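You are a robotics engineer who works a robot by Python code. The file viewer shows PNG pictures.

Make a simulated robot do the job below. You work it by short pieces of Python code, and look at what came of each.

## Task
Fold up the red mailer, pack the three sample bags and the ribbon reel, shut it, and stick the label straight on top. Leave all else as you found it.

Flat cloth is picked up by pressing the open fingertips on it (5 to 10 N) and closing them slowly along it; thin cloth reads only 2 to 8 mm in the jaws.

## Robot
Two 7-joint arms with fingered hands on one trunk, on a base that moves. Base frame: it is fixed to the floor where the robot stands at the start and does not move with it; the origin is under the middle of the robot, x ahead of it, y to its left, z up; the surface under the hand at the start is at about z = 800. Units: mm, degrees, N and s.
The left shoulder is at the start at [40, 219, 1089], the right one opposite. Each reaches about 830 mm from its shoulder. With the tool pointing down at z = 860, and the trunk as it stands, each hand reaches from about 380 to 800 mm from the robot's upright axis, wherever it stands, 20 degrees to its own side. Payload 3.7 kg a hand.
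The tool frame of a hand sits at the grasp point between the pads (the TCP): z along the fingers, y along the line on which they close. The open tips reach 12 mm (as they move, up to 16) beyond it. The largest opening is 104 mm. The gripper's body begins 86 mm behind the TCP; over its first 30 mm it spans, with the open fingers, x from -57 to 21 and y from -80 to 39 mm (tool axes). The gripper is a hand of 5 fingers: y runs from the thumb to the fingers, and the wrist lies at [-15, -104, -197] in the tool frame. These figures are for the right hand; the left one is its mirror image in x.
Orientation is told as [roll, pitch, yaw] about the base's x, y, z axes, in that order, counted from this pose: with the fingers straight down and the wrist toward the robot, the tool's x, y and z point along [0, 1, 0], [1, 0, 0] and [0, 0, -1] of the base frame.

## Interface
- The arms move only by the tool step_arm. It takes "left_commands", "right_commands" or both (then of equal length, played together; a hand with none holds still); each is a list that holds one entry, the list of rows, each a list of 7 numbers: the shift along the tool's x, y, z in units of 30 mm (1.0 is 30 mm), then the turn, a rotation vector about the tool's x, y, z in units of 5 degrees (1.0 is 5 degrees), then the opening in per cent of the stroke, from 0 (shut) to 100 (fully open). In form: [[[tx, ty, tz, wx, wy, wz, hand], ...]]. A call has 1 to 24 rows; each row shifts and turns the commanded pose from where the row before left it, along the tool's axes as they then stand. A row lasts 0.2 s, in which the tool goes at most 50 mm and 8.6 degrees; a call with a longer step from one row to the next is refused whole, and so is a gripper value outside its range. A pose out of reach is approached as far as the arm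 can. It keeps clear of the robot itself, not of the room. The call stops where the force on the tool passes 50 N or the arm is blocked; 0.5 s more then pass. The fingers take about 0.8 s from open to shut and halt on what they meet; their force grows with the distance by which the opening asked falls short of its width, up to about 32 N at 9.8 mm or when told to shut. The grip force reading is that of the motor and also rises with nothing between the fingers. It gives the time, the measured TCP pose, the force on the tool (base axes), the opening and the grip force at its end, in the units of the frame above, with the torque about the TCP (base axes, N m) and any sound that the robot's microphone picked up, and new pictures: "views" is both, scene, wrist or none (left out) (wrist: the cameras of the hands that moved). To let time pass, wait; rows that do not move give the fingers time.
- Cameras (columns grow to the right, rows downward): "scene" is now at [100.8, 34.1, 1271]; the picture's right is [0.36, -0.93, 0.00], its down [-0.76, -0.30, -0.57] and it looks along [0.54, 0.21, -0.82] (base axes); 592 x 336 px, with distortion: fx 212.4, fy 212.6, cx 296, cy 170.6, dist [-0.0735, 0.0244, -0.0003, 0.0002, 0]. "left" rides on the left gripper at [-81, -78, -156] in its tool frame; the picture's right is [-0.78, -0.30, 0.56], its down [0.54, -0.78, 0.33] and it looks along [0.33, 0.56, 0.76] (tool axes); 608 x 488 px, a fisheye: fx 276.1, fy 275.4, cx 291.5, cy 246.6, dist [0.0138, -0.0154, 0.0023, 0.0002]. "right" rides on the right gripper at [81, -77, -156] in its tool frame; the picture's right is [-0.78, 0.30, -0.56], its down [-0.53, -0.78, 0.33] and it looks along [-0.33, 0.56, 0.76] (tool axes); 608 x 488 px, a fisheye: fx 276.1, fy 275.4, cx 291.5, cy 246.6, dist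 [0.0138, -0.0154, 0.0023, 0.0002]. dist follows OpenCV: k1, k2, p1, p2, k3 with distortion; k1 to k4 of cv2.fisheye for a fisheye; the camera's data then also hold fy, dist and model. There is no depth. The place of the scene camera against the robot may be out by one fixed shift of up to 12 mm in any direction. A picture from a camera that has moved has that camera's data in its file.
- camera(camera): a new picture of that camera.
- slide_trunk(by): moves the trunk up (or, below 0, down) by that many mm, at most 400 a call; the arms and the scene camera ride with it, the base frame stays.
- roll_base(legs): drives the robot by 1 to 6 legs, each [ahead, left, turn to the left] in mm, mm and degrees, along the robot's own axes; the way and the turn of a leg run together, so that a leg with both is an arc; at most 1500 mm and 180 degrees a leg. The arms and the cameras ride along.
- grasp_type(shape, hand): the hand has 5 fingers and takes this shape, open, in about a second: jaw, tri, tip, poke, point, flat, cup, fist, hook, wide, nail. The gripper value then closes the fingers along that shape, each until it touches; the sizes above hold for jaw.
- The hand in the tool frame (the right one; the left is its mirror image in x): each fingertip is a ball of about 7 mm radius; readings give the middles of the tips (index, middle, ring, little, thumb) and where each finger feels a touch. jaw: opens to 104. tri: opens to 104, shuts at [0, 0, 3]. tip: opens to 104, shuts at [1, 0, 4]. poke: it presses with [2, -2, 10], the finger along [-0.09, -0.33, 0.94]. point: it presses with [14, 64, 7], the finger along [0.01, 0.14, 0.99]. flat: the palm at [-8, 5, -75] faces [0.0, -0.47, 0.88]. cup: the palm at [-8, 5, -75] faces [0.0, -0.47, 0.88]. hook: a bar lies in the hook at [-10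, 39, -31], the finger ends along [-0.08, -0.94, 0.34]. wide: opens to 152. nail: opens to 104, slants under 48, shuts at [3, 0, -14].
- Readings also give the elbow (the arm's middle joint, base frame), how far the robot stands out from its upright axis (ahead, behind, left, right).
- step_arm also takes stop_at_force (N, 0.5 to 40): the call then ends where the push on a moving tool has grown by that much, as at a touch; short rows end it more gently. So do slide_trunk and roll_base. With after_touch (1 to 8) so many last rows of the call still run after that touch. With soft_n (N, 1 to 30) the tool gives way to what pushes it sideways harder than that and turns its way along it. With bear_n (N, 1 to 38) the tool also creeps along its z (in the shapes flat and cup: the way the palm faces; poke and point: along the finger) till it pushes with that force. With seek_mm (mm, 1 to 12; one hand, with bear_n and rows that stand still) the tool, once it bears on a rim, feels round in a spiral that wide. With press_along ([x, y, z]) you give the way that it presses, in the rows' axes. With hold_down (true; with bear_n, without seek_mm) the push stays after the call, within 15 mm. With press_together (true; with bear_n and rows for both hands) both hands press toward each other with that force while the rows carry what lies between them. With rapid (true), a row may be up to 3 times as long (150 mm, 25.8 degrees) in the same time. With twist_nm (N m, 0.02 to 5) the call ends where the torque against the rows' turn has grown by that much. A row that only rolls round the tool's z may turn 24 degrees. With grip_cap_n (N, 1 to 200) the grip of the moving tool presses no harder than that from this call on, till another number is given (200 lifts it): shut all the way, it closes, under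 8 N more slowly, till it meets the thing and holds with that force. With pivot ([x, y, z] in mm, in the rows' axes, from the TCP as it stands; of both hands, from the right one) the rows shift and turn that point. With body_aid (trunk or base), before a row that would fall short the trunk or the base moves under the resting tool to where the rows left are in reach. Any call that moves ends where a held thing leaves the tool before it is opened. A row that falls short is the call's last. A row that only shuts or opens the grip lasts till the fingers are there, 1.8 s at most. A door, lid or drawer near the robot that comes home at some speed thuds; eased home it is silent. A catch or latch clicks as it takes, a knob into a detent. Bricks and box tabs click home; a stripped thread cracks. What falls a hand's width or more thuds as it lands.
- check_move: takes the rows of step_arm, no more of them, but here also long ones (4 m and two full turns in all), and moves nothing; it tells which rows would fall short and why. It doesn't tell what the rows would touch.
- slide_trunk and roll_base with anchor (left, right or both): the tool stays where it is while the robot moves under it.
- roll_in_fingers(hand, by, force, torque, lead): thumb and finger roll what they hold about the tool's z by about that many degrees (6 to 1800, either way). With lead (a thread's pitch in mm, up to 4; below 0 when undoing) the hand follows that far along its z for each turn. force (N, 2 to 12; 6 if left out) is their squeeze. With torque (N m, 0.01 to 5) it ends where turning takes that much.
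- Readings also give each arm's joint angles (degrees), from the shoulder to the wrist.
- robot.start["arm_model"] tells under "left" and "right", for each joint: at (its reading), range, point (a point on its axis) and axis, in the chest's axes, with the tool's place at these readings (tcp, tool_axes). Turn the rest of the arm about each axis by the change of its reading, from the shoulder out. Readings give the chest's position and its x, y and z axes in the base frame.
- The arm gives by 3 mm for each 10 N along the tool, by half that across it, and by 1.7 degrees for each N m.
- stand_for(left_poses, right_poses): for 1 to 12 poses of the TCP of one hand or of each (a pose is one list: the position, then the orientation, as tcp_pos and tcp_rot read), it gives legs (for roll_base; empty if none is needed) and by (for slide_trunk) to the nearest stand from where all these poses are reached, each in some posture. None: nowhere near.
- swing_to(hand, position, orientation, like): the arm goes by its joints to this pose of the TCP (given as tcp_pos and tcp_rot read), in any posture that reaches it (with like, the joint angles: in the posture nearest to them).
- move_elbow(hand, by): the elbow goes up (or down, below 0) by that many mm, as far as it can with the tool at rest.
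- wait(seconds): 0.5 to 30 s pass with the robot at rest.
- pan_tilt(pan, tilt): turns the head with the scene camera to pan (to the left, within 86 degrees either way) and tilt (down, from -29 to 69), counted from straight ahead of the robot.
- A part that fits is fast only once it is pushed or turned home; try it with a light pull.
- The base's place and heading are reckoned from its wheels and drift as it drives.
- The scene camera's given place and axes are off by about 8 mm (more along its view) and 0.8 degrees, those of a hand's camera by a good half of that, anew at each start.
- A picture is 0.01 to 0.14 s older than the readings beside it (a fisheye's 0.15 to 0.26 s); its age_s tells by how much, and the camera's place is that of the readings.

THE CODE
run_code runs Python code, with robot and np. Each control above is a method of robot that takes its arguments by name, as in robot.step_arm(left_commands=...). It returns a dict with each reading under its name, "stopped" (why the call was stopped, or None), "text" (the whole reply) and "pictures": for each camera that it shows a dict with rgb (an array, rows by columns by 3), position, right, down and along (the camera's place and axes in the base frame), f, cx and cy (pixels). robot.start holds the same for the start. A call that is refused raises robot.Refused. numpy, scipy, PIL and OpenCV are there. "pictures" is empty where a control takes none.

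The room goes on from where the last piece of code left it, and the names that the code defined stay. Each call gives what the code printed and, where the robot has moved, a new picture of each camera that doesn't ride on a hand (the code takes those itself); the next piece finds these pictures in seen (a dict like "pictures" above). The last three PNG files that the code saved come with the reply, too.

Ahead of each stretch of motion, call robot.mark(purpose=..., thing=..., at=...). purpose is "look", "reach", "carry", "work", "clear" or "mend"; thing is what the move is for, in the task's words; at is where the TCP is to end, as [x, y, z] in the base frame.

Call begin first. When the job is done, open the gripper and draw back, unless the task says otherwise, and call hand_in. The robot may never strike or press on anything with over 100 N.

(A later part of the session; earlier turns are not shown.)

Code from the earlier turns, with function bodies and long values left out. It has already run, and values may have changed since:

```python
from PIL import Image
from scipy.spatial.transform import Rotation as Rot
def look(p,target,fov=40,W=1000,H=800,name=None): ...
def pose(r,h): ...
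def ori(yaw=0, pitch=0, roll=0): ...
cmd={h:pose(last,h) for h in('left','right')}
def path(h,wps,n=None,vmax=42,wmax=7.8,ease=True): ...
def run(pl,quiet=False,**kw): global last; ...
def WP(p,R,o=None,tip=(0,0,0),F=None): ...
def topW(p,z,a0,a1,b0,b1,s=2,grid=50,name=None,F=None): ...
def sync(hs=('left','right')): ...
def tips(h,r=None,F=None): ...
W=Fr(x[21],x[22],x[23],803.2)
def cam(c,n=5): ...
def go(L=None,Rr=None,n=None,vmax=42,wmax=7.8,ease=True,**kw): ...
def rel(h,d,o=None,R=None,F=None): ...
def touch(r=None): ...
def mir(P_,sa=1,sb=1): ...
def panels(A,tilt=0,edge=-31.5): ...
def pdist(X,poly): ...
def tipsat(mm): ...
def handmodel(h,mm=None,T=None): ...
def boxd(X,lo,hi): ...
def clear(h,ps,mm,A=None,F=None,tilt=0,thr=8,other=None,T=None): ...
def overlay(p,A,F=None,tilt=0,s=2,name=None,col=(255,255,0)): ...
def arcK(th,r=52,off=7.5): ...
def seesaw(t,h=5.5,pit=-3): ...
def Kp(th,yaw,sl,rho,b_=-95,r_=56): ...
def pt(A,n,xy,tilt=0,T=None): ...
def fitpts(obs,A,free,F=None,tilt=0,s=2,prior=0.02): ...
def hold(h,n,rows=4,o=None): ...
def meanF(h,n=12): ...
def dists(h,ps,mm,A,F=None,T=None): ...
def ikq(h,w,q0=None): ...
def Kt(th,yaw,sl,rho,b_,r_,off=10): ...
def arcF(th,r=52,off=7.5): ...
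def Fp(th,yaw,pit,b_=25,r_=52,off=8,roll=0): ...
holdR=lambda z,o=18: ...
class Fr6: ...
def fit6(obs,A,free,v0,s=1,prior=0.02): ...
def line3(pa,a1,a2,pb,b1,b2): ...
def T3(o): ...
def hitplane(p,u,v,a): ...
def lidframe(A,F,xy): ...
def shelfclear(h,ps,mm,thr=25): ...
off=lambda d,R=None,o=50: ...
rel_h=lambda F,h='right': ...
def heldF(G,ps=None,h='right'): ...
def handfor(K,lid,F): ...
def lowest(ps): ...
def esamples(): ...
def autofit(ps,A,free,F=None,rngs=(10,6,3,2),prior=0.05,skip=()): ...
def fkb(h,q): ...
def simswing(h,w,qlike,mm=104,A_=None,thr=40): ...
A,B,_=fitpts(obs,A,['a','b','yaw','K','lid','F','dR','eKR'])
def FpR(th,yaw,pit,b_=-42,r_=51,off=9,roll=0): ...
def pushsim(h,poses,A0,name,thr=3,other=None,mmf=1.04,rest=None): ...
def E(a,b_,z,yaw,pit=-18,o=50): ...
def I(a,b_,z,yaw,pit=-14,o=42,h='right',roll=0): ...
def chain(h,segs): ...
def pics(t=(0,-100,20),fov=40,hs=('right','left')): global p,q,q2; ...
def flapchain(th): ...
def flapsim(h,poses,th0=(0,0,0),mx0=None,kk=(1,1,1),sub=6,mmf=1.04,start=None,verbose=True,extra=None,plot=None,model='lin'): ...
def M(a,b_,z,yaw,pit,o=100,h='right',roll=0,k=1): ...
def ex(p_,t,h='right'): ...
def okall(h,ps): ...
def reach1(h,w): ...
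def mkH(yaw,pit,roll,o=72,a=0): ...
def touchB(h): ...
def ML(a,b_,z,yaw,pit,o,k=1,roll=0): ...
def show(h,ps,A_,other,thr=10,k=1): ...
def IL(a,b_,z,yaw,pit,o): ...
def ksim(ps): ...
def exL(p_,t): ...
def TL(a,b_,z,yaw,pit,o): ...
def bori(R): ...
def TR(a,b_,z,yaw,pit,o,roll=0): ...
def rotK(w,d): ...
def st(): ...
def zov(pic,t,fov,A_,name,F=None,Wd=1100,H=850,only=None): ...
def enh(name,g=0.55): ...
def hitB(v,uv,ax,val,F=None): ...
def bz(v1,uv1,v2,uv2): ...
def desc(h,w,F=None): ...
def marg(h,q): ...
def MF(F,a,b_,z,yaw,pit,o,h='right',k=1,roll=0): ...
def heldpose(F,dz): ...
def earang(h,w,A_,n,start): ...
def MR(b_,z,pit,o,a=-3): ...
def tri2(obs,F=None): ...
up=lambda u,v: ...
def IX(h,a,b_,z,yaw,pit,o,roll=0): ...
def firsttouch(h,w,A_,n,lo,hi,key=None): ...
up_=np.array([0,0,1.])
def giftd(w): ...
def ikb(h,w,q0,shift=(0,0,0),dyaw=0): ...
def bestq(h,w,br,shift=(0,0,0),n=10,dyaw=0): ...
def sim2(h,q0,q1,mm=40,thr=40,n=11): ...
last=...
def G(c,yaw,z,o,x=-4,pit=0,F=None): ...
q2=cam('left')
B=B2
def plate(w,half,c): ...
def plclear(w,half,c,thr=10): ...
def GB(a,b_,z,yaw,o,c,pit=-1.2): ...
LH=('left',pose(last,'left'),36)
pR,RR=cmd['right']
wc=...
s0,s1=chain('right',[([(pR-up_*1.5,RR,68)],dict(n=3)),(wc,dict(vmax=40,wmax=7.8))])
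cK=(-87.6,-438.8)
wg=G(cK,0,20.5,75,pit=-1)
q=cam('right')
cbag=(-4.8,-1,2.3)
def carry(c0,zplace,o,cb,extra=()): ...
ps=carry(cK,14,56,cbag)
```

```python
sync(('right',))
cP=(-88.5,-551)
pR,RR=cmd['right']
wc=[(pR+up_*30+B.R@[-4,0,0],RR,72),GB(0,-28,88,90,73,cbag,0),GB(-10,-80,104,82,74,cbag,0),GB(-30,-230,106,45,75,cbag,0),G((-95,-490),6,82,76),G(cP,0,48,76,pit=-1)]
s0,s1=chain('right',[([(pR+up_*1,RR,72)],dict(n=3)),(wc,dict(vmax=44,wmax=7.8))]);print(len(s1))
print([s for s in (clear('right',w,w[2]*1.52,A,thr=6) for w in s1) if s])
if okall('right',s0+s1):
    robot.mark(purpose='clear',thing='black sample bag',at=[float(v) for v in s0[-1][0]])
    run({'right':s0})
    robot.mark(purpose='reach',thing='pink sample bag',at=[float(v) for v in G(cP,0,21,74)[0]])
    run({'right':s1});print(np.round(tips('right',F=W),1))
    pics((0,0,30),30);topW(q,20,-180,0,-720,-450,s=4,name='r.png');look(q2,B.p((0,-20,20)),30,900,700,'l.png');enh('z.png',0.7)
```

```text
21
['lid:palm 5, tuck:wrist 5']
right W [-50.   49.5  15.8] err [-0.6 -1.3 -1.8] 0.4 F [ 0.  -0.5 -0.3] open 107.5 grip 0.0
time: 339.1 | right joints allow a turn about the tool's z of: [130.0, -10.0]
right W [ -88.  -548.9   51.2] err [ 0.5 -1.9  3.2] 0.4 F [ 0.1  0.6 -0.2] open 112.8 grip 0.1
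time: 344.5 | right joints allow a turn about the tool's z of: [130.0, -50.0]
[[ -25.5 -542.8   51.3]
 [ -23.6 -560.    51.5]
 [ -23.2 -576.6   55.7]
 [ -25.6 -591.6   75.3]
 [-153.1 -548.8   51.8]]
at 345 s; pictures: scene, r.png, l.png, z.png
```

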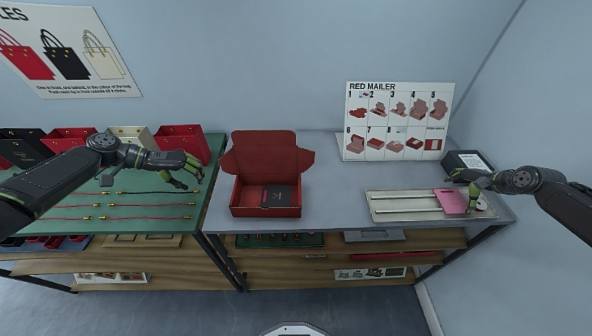

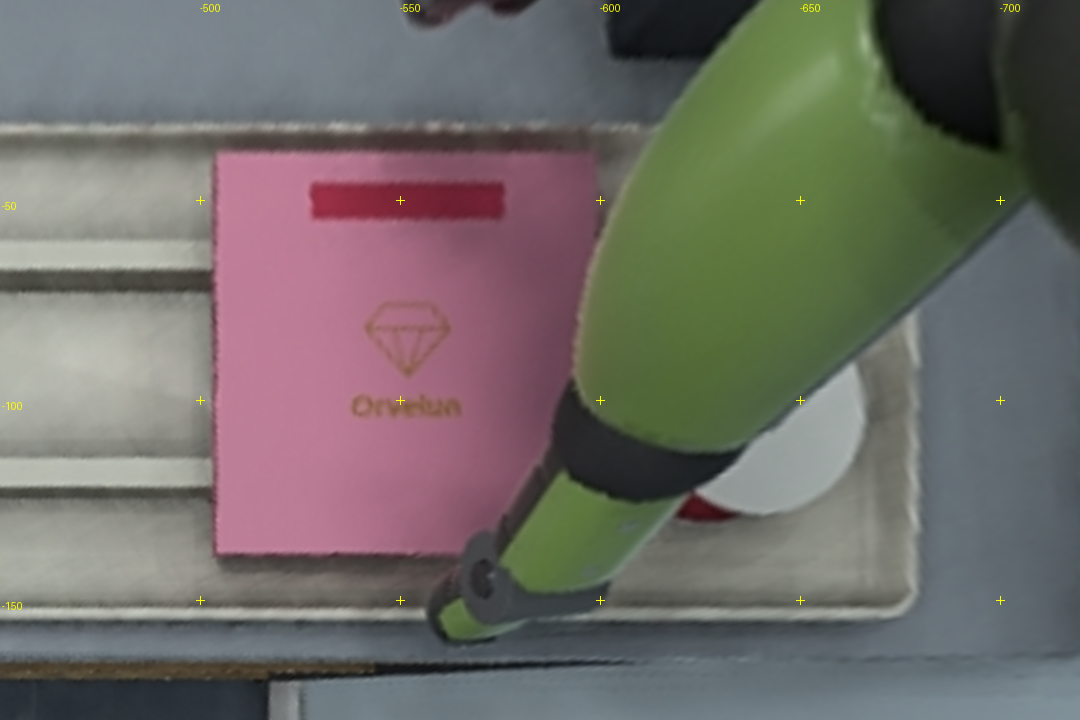

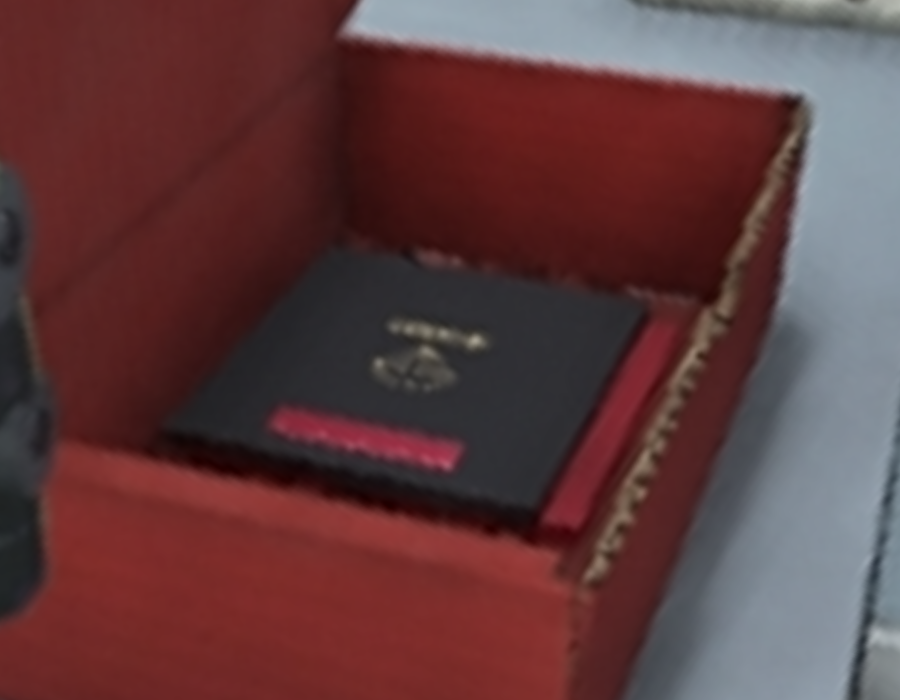

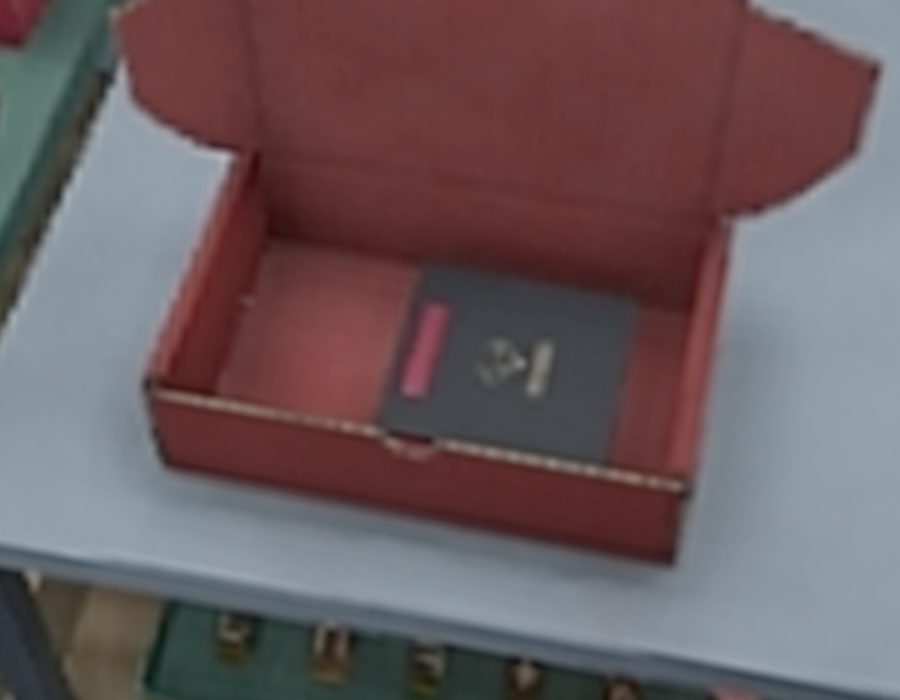

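```python
sync(('right',))
cP=(-88.3,-551.8)
wg=G(cP,0,21.5,75,pit=-1)
ps=path('right',[wg],n=4)+[(wg[0],wg[1],o) for o in (68,62,57,57)]
run({'right':ps});print(np.round(tips('right',F=W),1))
q=cam('right');Image.fromarray(q['rgb']).resize((1216,976),Image.BICUBIC).save('r.png')
```

```text
right W [ -88.6 -545.8   23.1] err [-0.3  2.   1.6] 0.4 F [-0.1  0.1  3.2] open 93.6 grip 10.1
time: 347.3 | left_mean force: [-0.11, -0.07, -0.09] | right_mean force: [0.05, 0.31, 1.09] | right_touch: [[6.4, 47.8, 5.0], [-11.2, 47.4, 4.6], [-27.8, 47.0, 4.6], -, [-0.4, -44.4, 1.3]] | right joints allow a turn about the tool's z of: [0.0, -40.0]
[[ -35.4 -539.7   19.8]
 [ -34.5 -557.3   20.6]
 [ -37.9 -573.    24.2]
 [ -36.3 -589.    40.3]
 [-138.7 -545.5   17.6]]
at 347 s; pictures: scene, r.png
```

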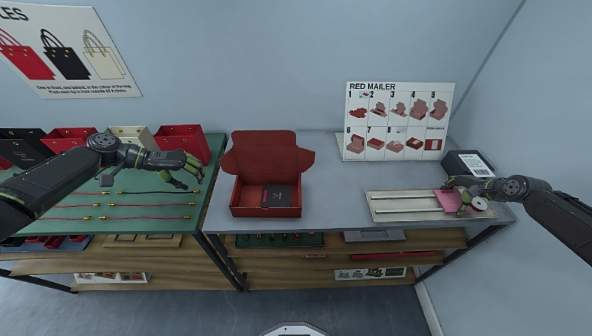

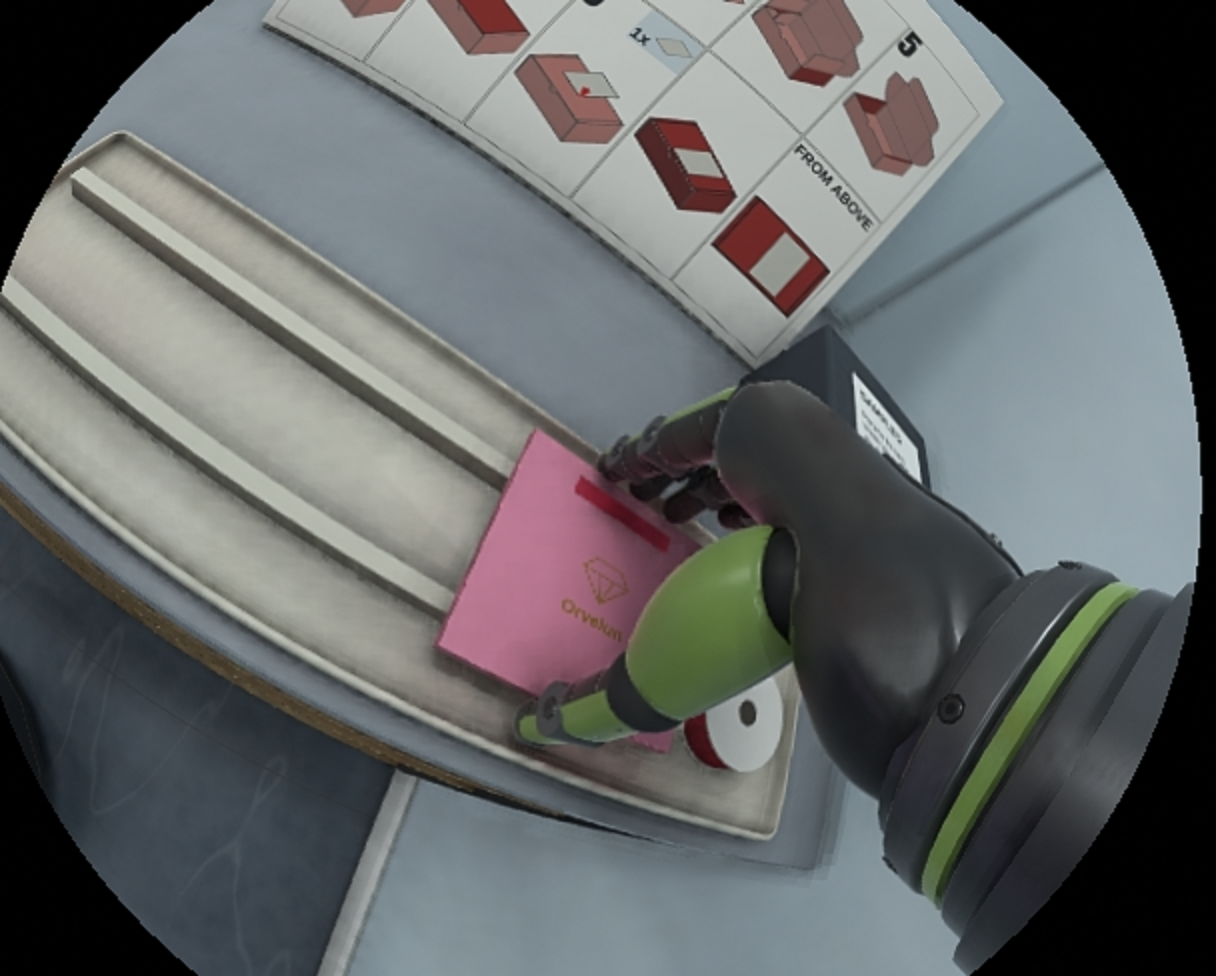

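```python
qCard=q
sync(('right',))
cbag=(-5.7,0.5,5)
def carry(c0,zplace,o,cb,extra=(),a_=4):
    pR,RR=cmd['right']
    wc=[(pR+up_*25,RR,o),WP([-99,c0[1]+50,85],ori(4,-1),o),*extra,GB(-32,-220,108,45,o,cb),GB(-9,-72,106,84,o,cb),GB(a_-3,-27,86,90,o,cb,-0.5),GB(a_,-24,50,90,o,cb,0)]
    s1,s2=chain('right',[(wc,dict(vmax=40,wmax=7.5)),([GB(a_,-24,zplace,90,o,cb,0)],dict(n=4))]);return s1,s2
s1,s2=carry(cP,19.5,56,cbag);print(len(s1))
print([s for s in (clear('right',w,88,A,thr=7,other=LH)+plclear(w,(47,50),cbag,7) for w in (s1+s2)[1:]) if s])
if okall('right',s1+s2):
    robot.mark(purpose='carry',thing='pink sample bag',at=[float(v) for v in s2[-1][0]])
    r=run({'right':s1})
    if not r['stopped']:
        sync(('right',));run({'right':path('right',[GB(6,-24,19.5,90,56,cbag,0)],n=4)})
    print(np.round(tips('right',F=B),1))
    pics((0,0,30),35)
```

```text
23
[]
right W [-58.3  46.2  53.9] err [-0.5 -1.9 -1.1] 0.4 F [ 0.   0.2 -0.1] open 79.8 grip 0.7
time: 353.1 | right_touch: [[5.6, 48.0, 1.2], [-10.8, 48.5, 4.3], -, -, [-0.1, -45.6, 2.2]] | right joints allow a turn about the tool's z of: [140.0, -30.0]
right W [-55.7  48.1  24.7] err [0.1 0.1 0.2] 0.4 F [ 0.  -0.6  1.8] open 79.5 grip 0.3
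time: 354.2 | right_touch: [[5.9, 49.7, 8.1], [-11.4, 50.6, 7.7], -, -, [0.1, -43.9, 3.2]] | right joints allow a turn about the tool's z of: [130.0, -20.0]
[[ -6.5  25.3  21.7]
 [ 11.3  26.7  20.5]
 [ 27.8  24.6  24.9]
 [ 42.3  22.7  38.3]
 [ -0.  -72.2  23.9]]
at 354 s; pictures: scene, z.png, r.png, l.png
```

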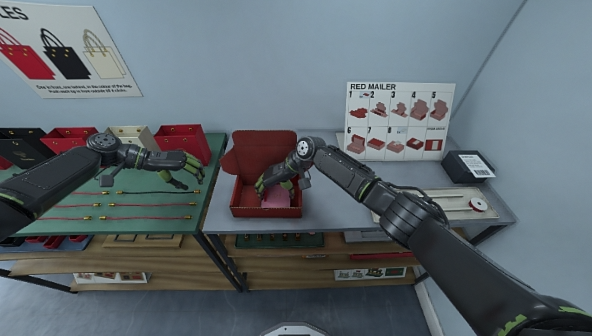

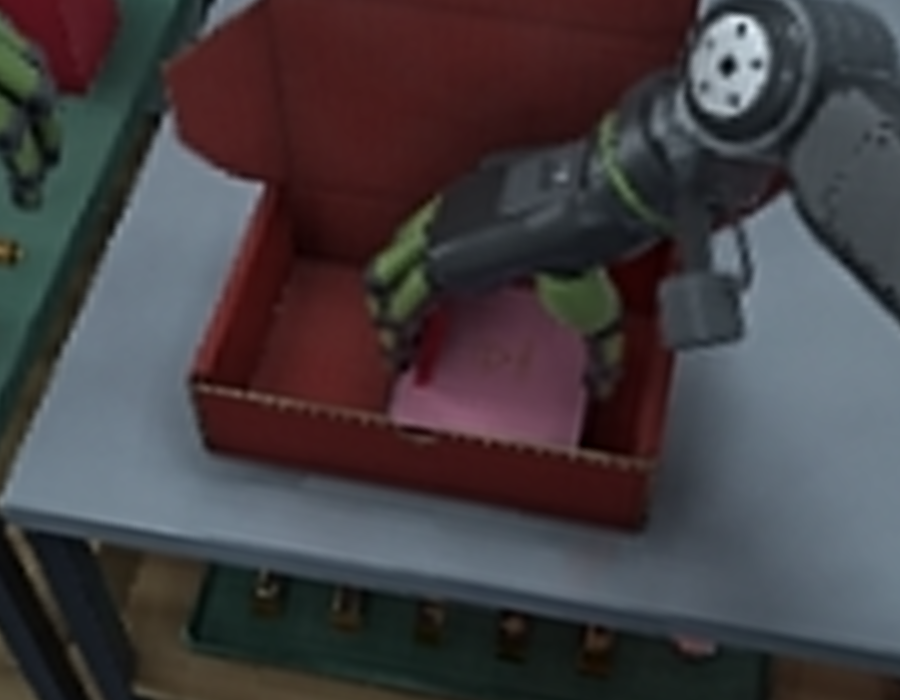

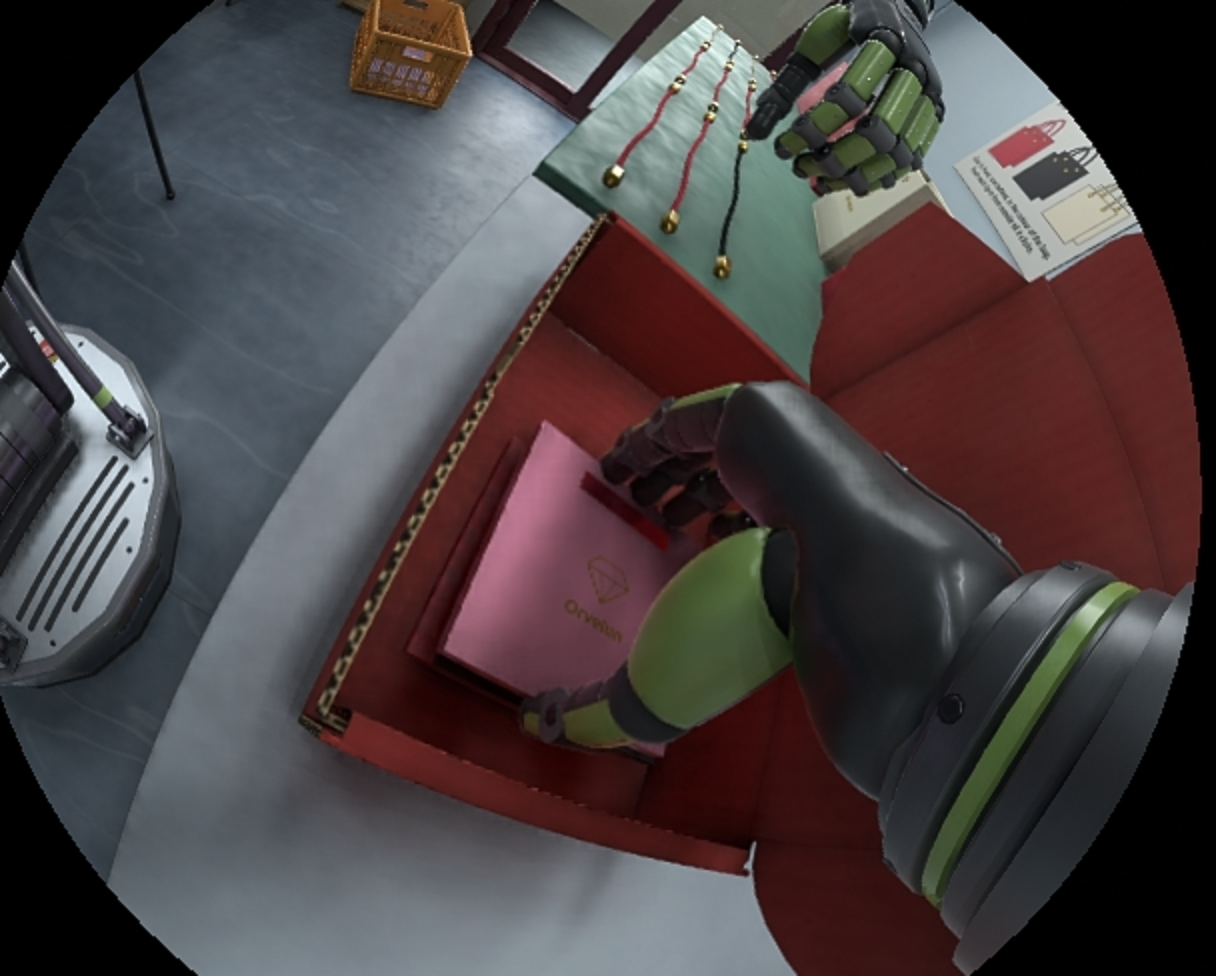

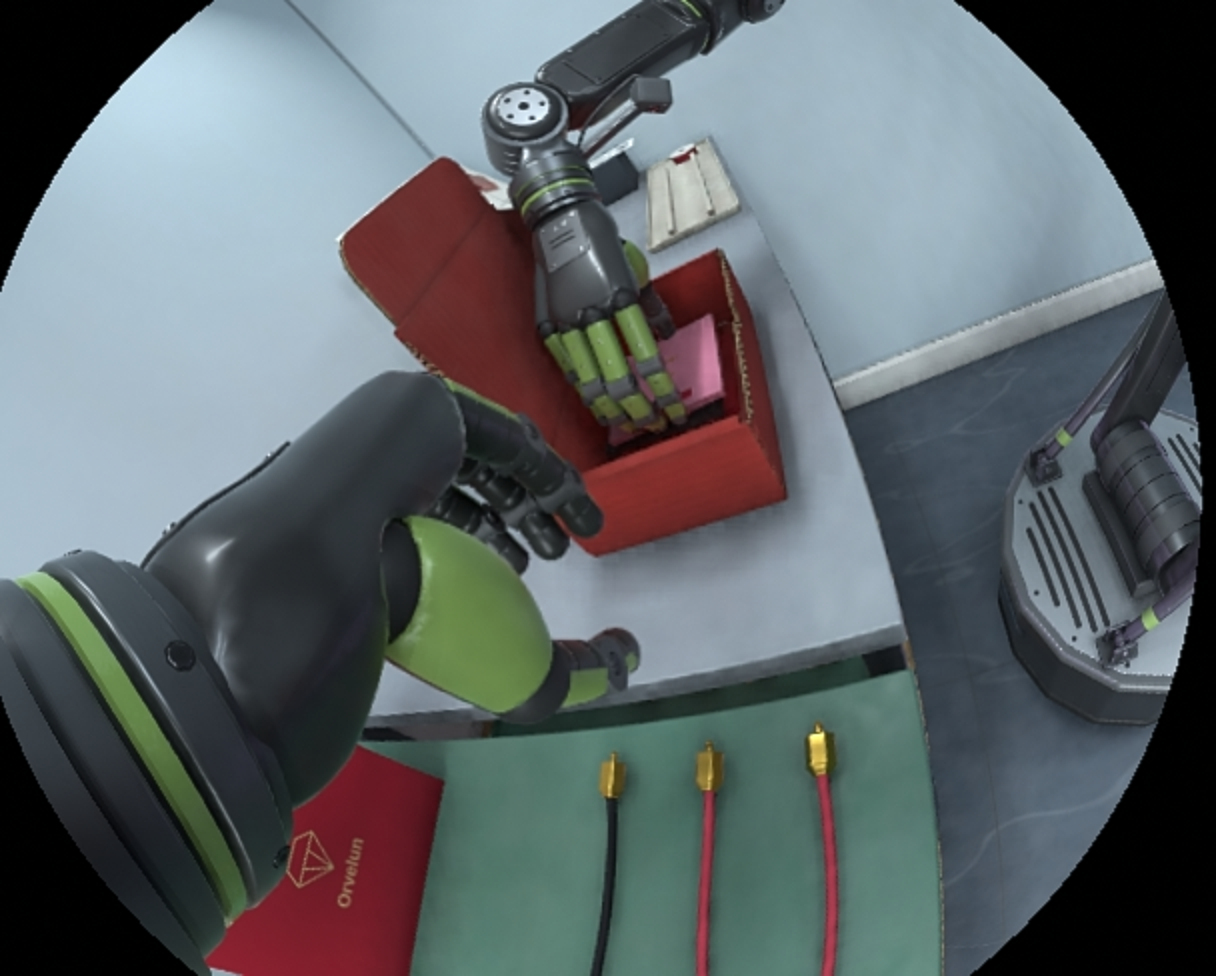

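```python
sync(('right',))
cRe=(-104.5,-640)
def GR(c,z,o,yaw=0,F=None): return WP([c[0],c[1],z],ori(yaw,-2,-4),o,(-2.5,0,3),F or W)
pR,RR=cmd['right']
wc=[(pR+up_*30+B.R@[-2,0,0],RR,72),GB(1,-28,90,90,70,cbag,0),GB(-10,-80,104,82,66,cbag,0),GB(-32,-240,108,45,58,cbag,0),GR((-122,-570),84,48,4),GR((-110,-638),48,45)]
s0,s1=chain('right',[([(pR+up_*1,RR,72)],dict(n=3)),(wc,dict(vmax=45,wmax=7.8))]);print(len(s1))
def lbd(w,mm):
    N_,X,r_=handmodel('right',mm);Xw=W.inv(w[0]+X@w[1].T)
    return round(min((boxd(Xw,[-38,-712,76],[65,-628,86])-r_).min(),(boxd(Xw,[-8,-740,0],[112,-620,86])-r_).min()))
print([s for s in (clear('right',w,w[2]*1.52,A,thr=6) for w in s1) if s],[lbd(w,w[2]*1.52) for w in s1[-5:]],lbd(GR(cRe,14.5,45),68))
if okall('right',s0+s1):
    robot.mark(purpose='clear',thing='pink sample bag',at=[float(v) for v in s0[-1][0]])
    run({'right':s0})
    robot.mark(purpose='reach',thing='ribbon reel',at=[float(v) for v in GR(cRe,14.5,45)[0]])
    run({'right':s1});print(np.round(tips('right',F=W),1))
    pics((0,0,30),30);Image.fromarray(q['rgb']).resize((1216,976),Image.BICUBIC).save('l.png');topW(q,21,-180,0,-760,-520,s=4,name='r.png');enh('z.png',0.7)
```

```text
23
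[] [80, 50, 30, 15, 10] 10
right W [-56.1  48.2  25.4] err [-0.4  0.1 -0.3] 0.3 F [ 0.5 -0.6  0.3] open 111.1 grip 0.1
time: 356.0 | right joints allow a turn about the tool's z of: [130.0, -20.0]
right W [-108.8 -635.2   45.6] err [ 1.3  0.1 -5.2] 0.4 F [ 0.5 -0.6  0.6] open 70.5 grip 0.1
time: 361.7 | right joints allow a turn about the tool's z of: [10.0, -20.0]
[[ -66.8 -630.2   42.4]
 [ -67.3 -646.5   43.8]
 [ -66.2 -661.6   48.3]
 [ -65.1 -675.4   62.6]
 [-149.9 -635.9   40.5]]
at 362 s; pictures: scene, l.png, r.png, z.png
```

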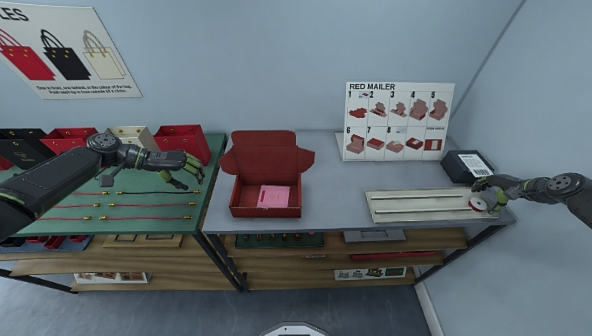

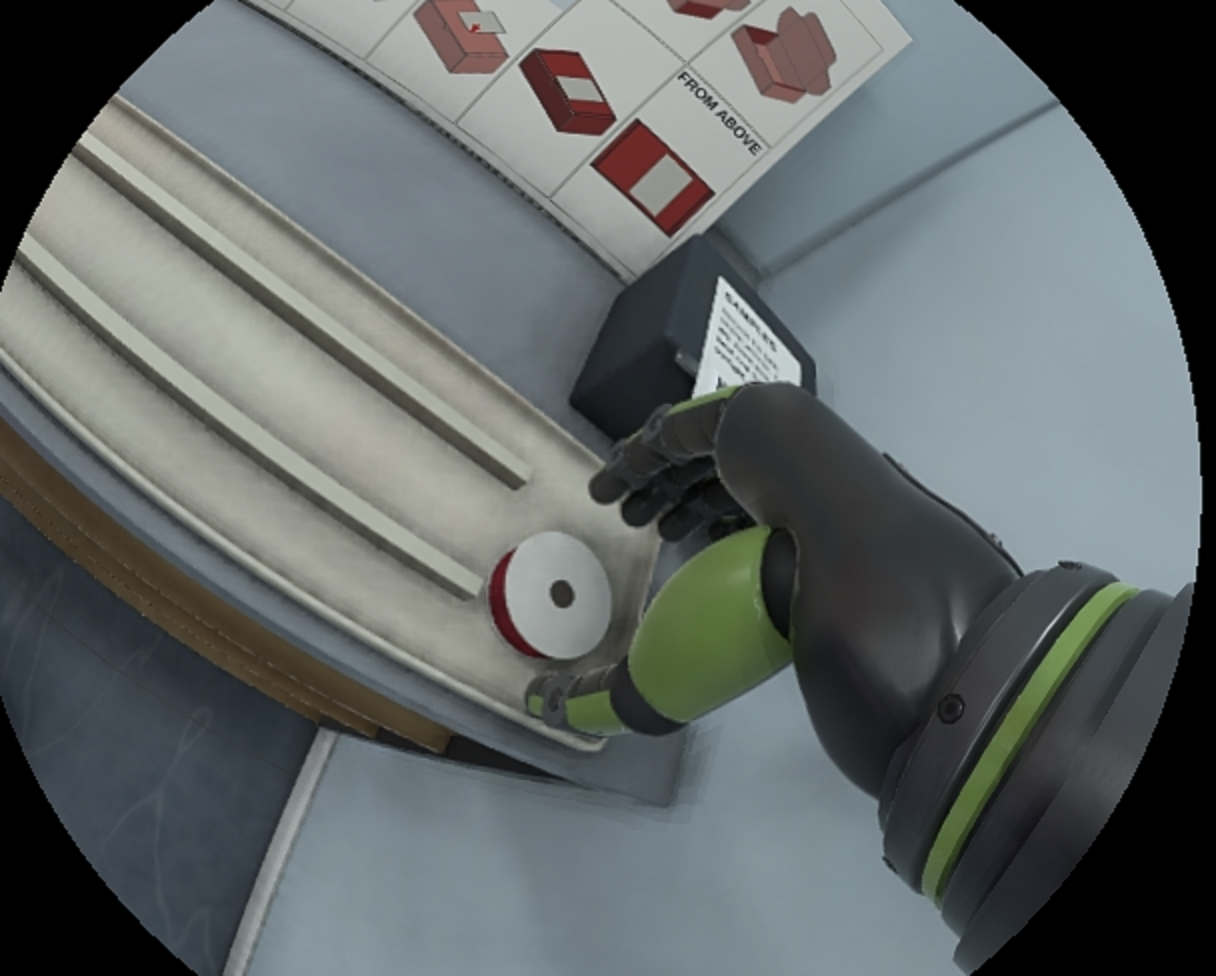

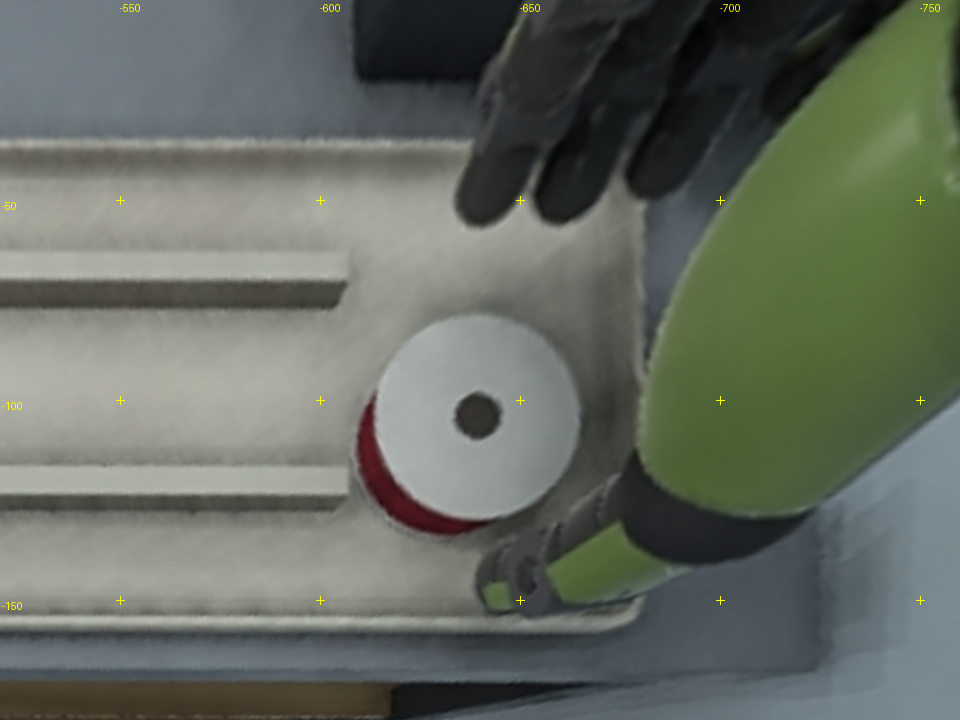

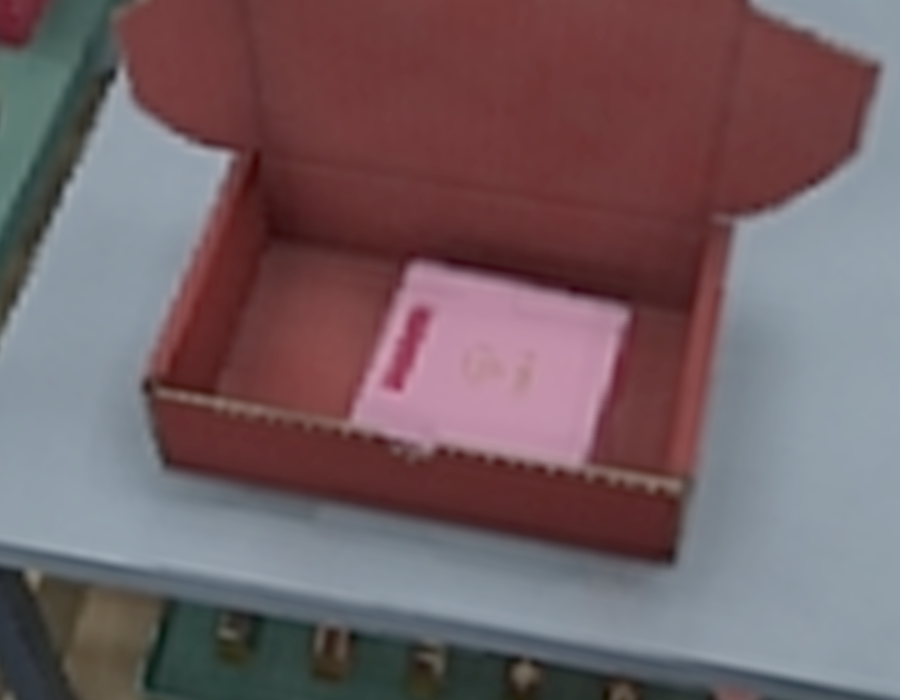

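```python
qLab=q
print(last['chest position'],last['right_joint angles'])
sync(('right',))
cRe=(-103.8,-639.5)
wg=GR(cRe,15,41)
ps=path('right',[GR(cRe,31,42),wg],n=4)+[(wg[0],wg[1],o) for o in (35,28,25,25)]
run({'right':ps});print(np.round(tips('right',F=W),1))
q=cam('right');Image.fromarray(q['rgb']).resize((1216,976),Image.BICUBIC).save('r.png')
topW(cam('scene'),20,-80,80,-120,120,s=4,grid=20,name='z.png',F=B);enh('z.png',0.7)
topW(cam('left'),20,-80,80,-120,120,s=4,grid=20,name='l.png',F=B);enh('l.png',0.7)
```

```text
[-152.4, 436.4, 1221.8] [33.4, 66.6, -38.1, 52.5, 93.7, -40.1, -34.8]
right W [-103.3 -633.9   20.8] err [0.6 2.9 3. ] 0.2 F [0.3 0.3 0.4] open 43.9 grip 9.4
time: 364.6 | left_mean force: [0.06, -0.11, 0.06] | right_mean force: [-0.01, 0.12, 0.2] | right_touch: [[3.4, 25.1, 3.5], [-11.3, 27.5, 4.0], -, -, [0.0, -22.6, 3.0]] | right joints allow a turn about the tool's z of: [0.0, -20.0]
[[ -74.6 -628.    17.2]
 [ -71.2 -645.3   18.2]
 [ -78.7 -660.8   23. ]
 [ -78.2 -675.7   37.2]
 [-132.1 -633.8   16.8]]
at 365 s; pictures: scene, r.png, z.png, l.png
```

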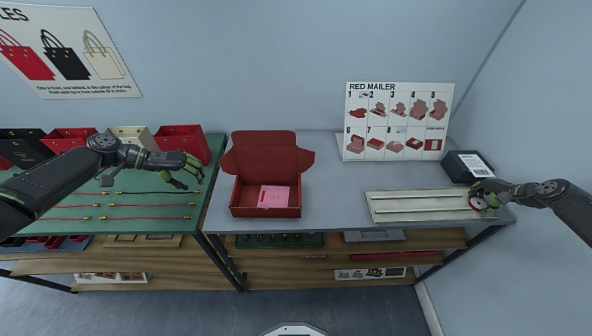

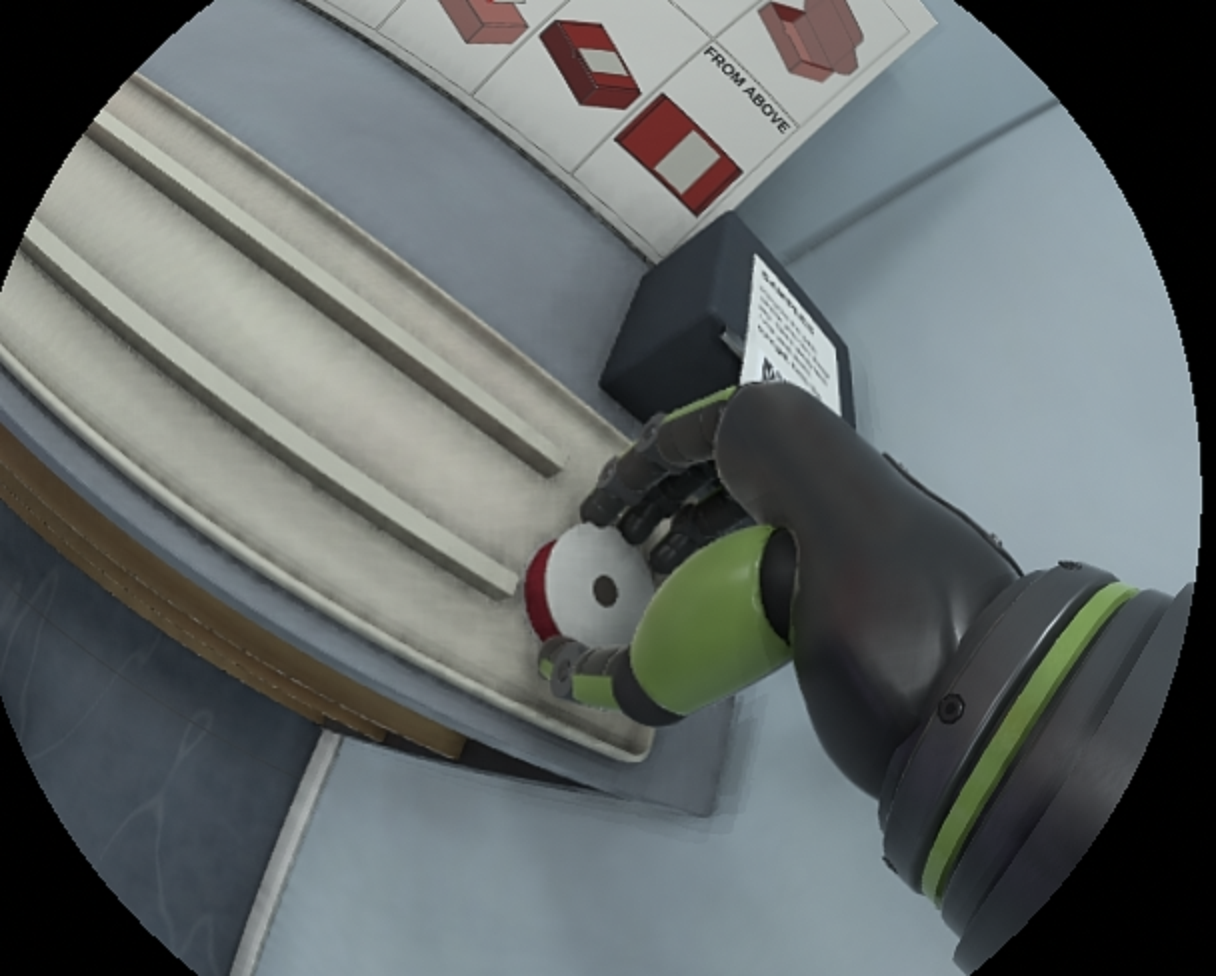

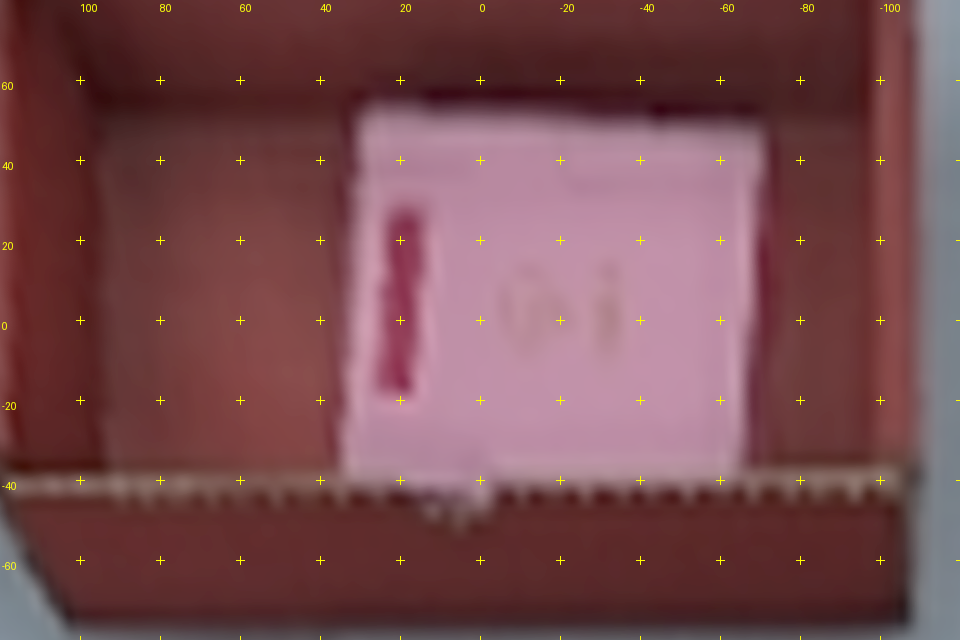

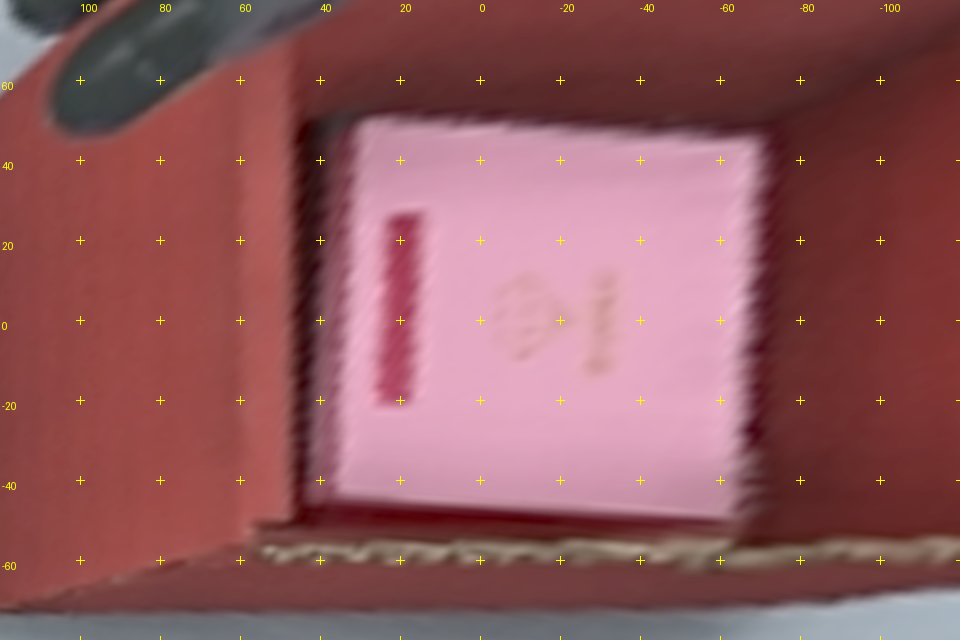

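```python
sync(('right',));pR,RR=cmd['right']
hub=W.p(hitB(q,up(605,591),2,21,W));print(np.round(W.inv(hub),1))
creel=RR.T@(W.p([*W.inv(hub)[:2],0.5])-pR);Rrel=W.R.T@RR;print(np.round(creel,1))
def GRe(a,b_,z,yaw,o=25,F=None): return WP([a,b_,z],Rot.from_euler('z',yaw,degrees=True).as_matrix()@Rrel,o,creel,F or B)
wc=[GRe(-107,-638,22,0,F=W),GRe(-118,-590,62,2,F=W),GRe(-42,-300,92,8),GRe(-16,-60,92,8),GRe(-4,48,82,5),GRe(0,63,38,4)]
s1,s2=chain('right',[(wc,dict(vmax=44,wmax=7.5)),([GRe(0,64,0,4)],dict(n=4))]);print(len(s1))
LH=('left',pose(last,'left'),36)
print([s for s in (clear('right',w,48,A,thr=9,other=LH) for w in (s1+s2)[1:]) if s],[lbd(w,48) for w in s1[:4]])
print(clear('right',s2[-1],62,A,thr=12,other=LH))
print(okall('right',s1+s2))
```

```text
[-102.1 -641.9   21. ]
[-6.5  0.6 20.8]
24
['sL:idxP 8, iL:idxP 8', 'sL:idxP 7, iL:idxP 7'] [13, 25, 42, 61]
table:thb 12, base:thb 9, F:thbP 8, K:midP 10, lid:ringP 11, eKL:idxP 9, sL:idxP 6, iL:idxP 6
True
at 365 s; pictures: scene
```

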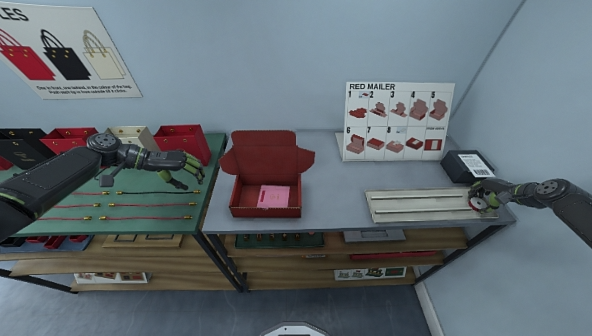

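```python
robot.mark(purpose='carry',thing='ribbon reel',at=[float(v) for v in s2[-1][0]])
r=run({'right':s1})
if not r['stopped']:
    sync(('right',));r=run({'right':path('right',[GRe(0,64,0.5,4)],n=5)})
print(np.round(tips('right',F=B),1))
pics((0,30,30),35);enh('z.png',0.7)
```

```text
right W [-54.1 141.3  58.9] err [ 0.7 -2.1  0.6] 0.5 F [ 0.6  0.4 -0.7] open 43.1 grip 10.1
time: 370.0 | right_touch: [[4.9, 25.5, 3.5], [-8.7, 26.4, 5.2], -, -, [-0.7, -24.5, 3.8]] | right joints allow a turn about the tool's z of: [20.0, -90.0]
right W [-55.7 143.   23.9] err [-0.9 -1.4  3.1] 0.2 F [ 0.5 -0.4 -0.8] open 43.0 grip 10.2
time: 372.1 | right_touch: [[3.4, 25.6, 3.8], [-9.8, 26.5, 4.1], -, -, [0.3, -23.7, 3.7]] | right joints allow a turn about the tool's z of: [10.0, -90.0]
[[ 25.6  78.4  20.3]
 [ 29.8  61.4  22.1]
 [ 23.8  45.4  26.1]
 [ 26.1  31.5  39.7]
 [-31.4  68.6  20. ]]
at 372 s; pictures: scene, r.png, l.png, z.png
```

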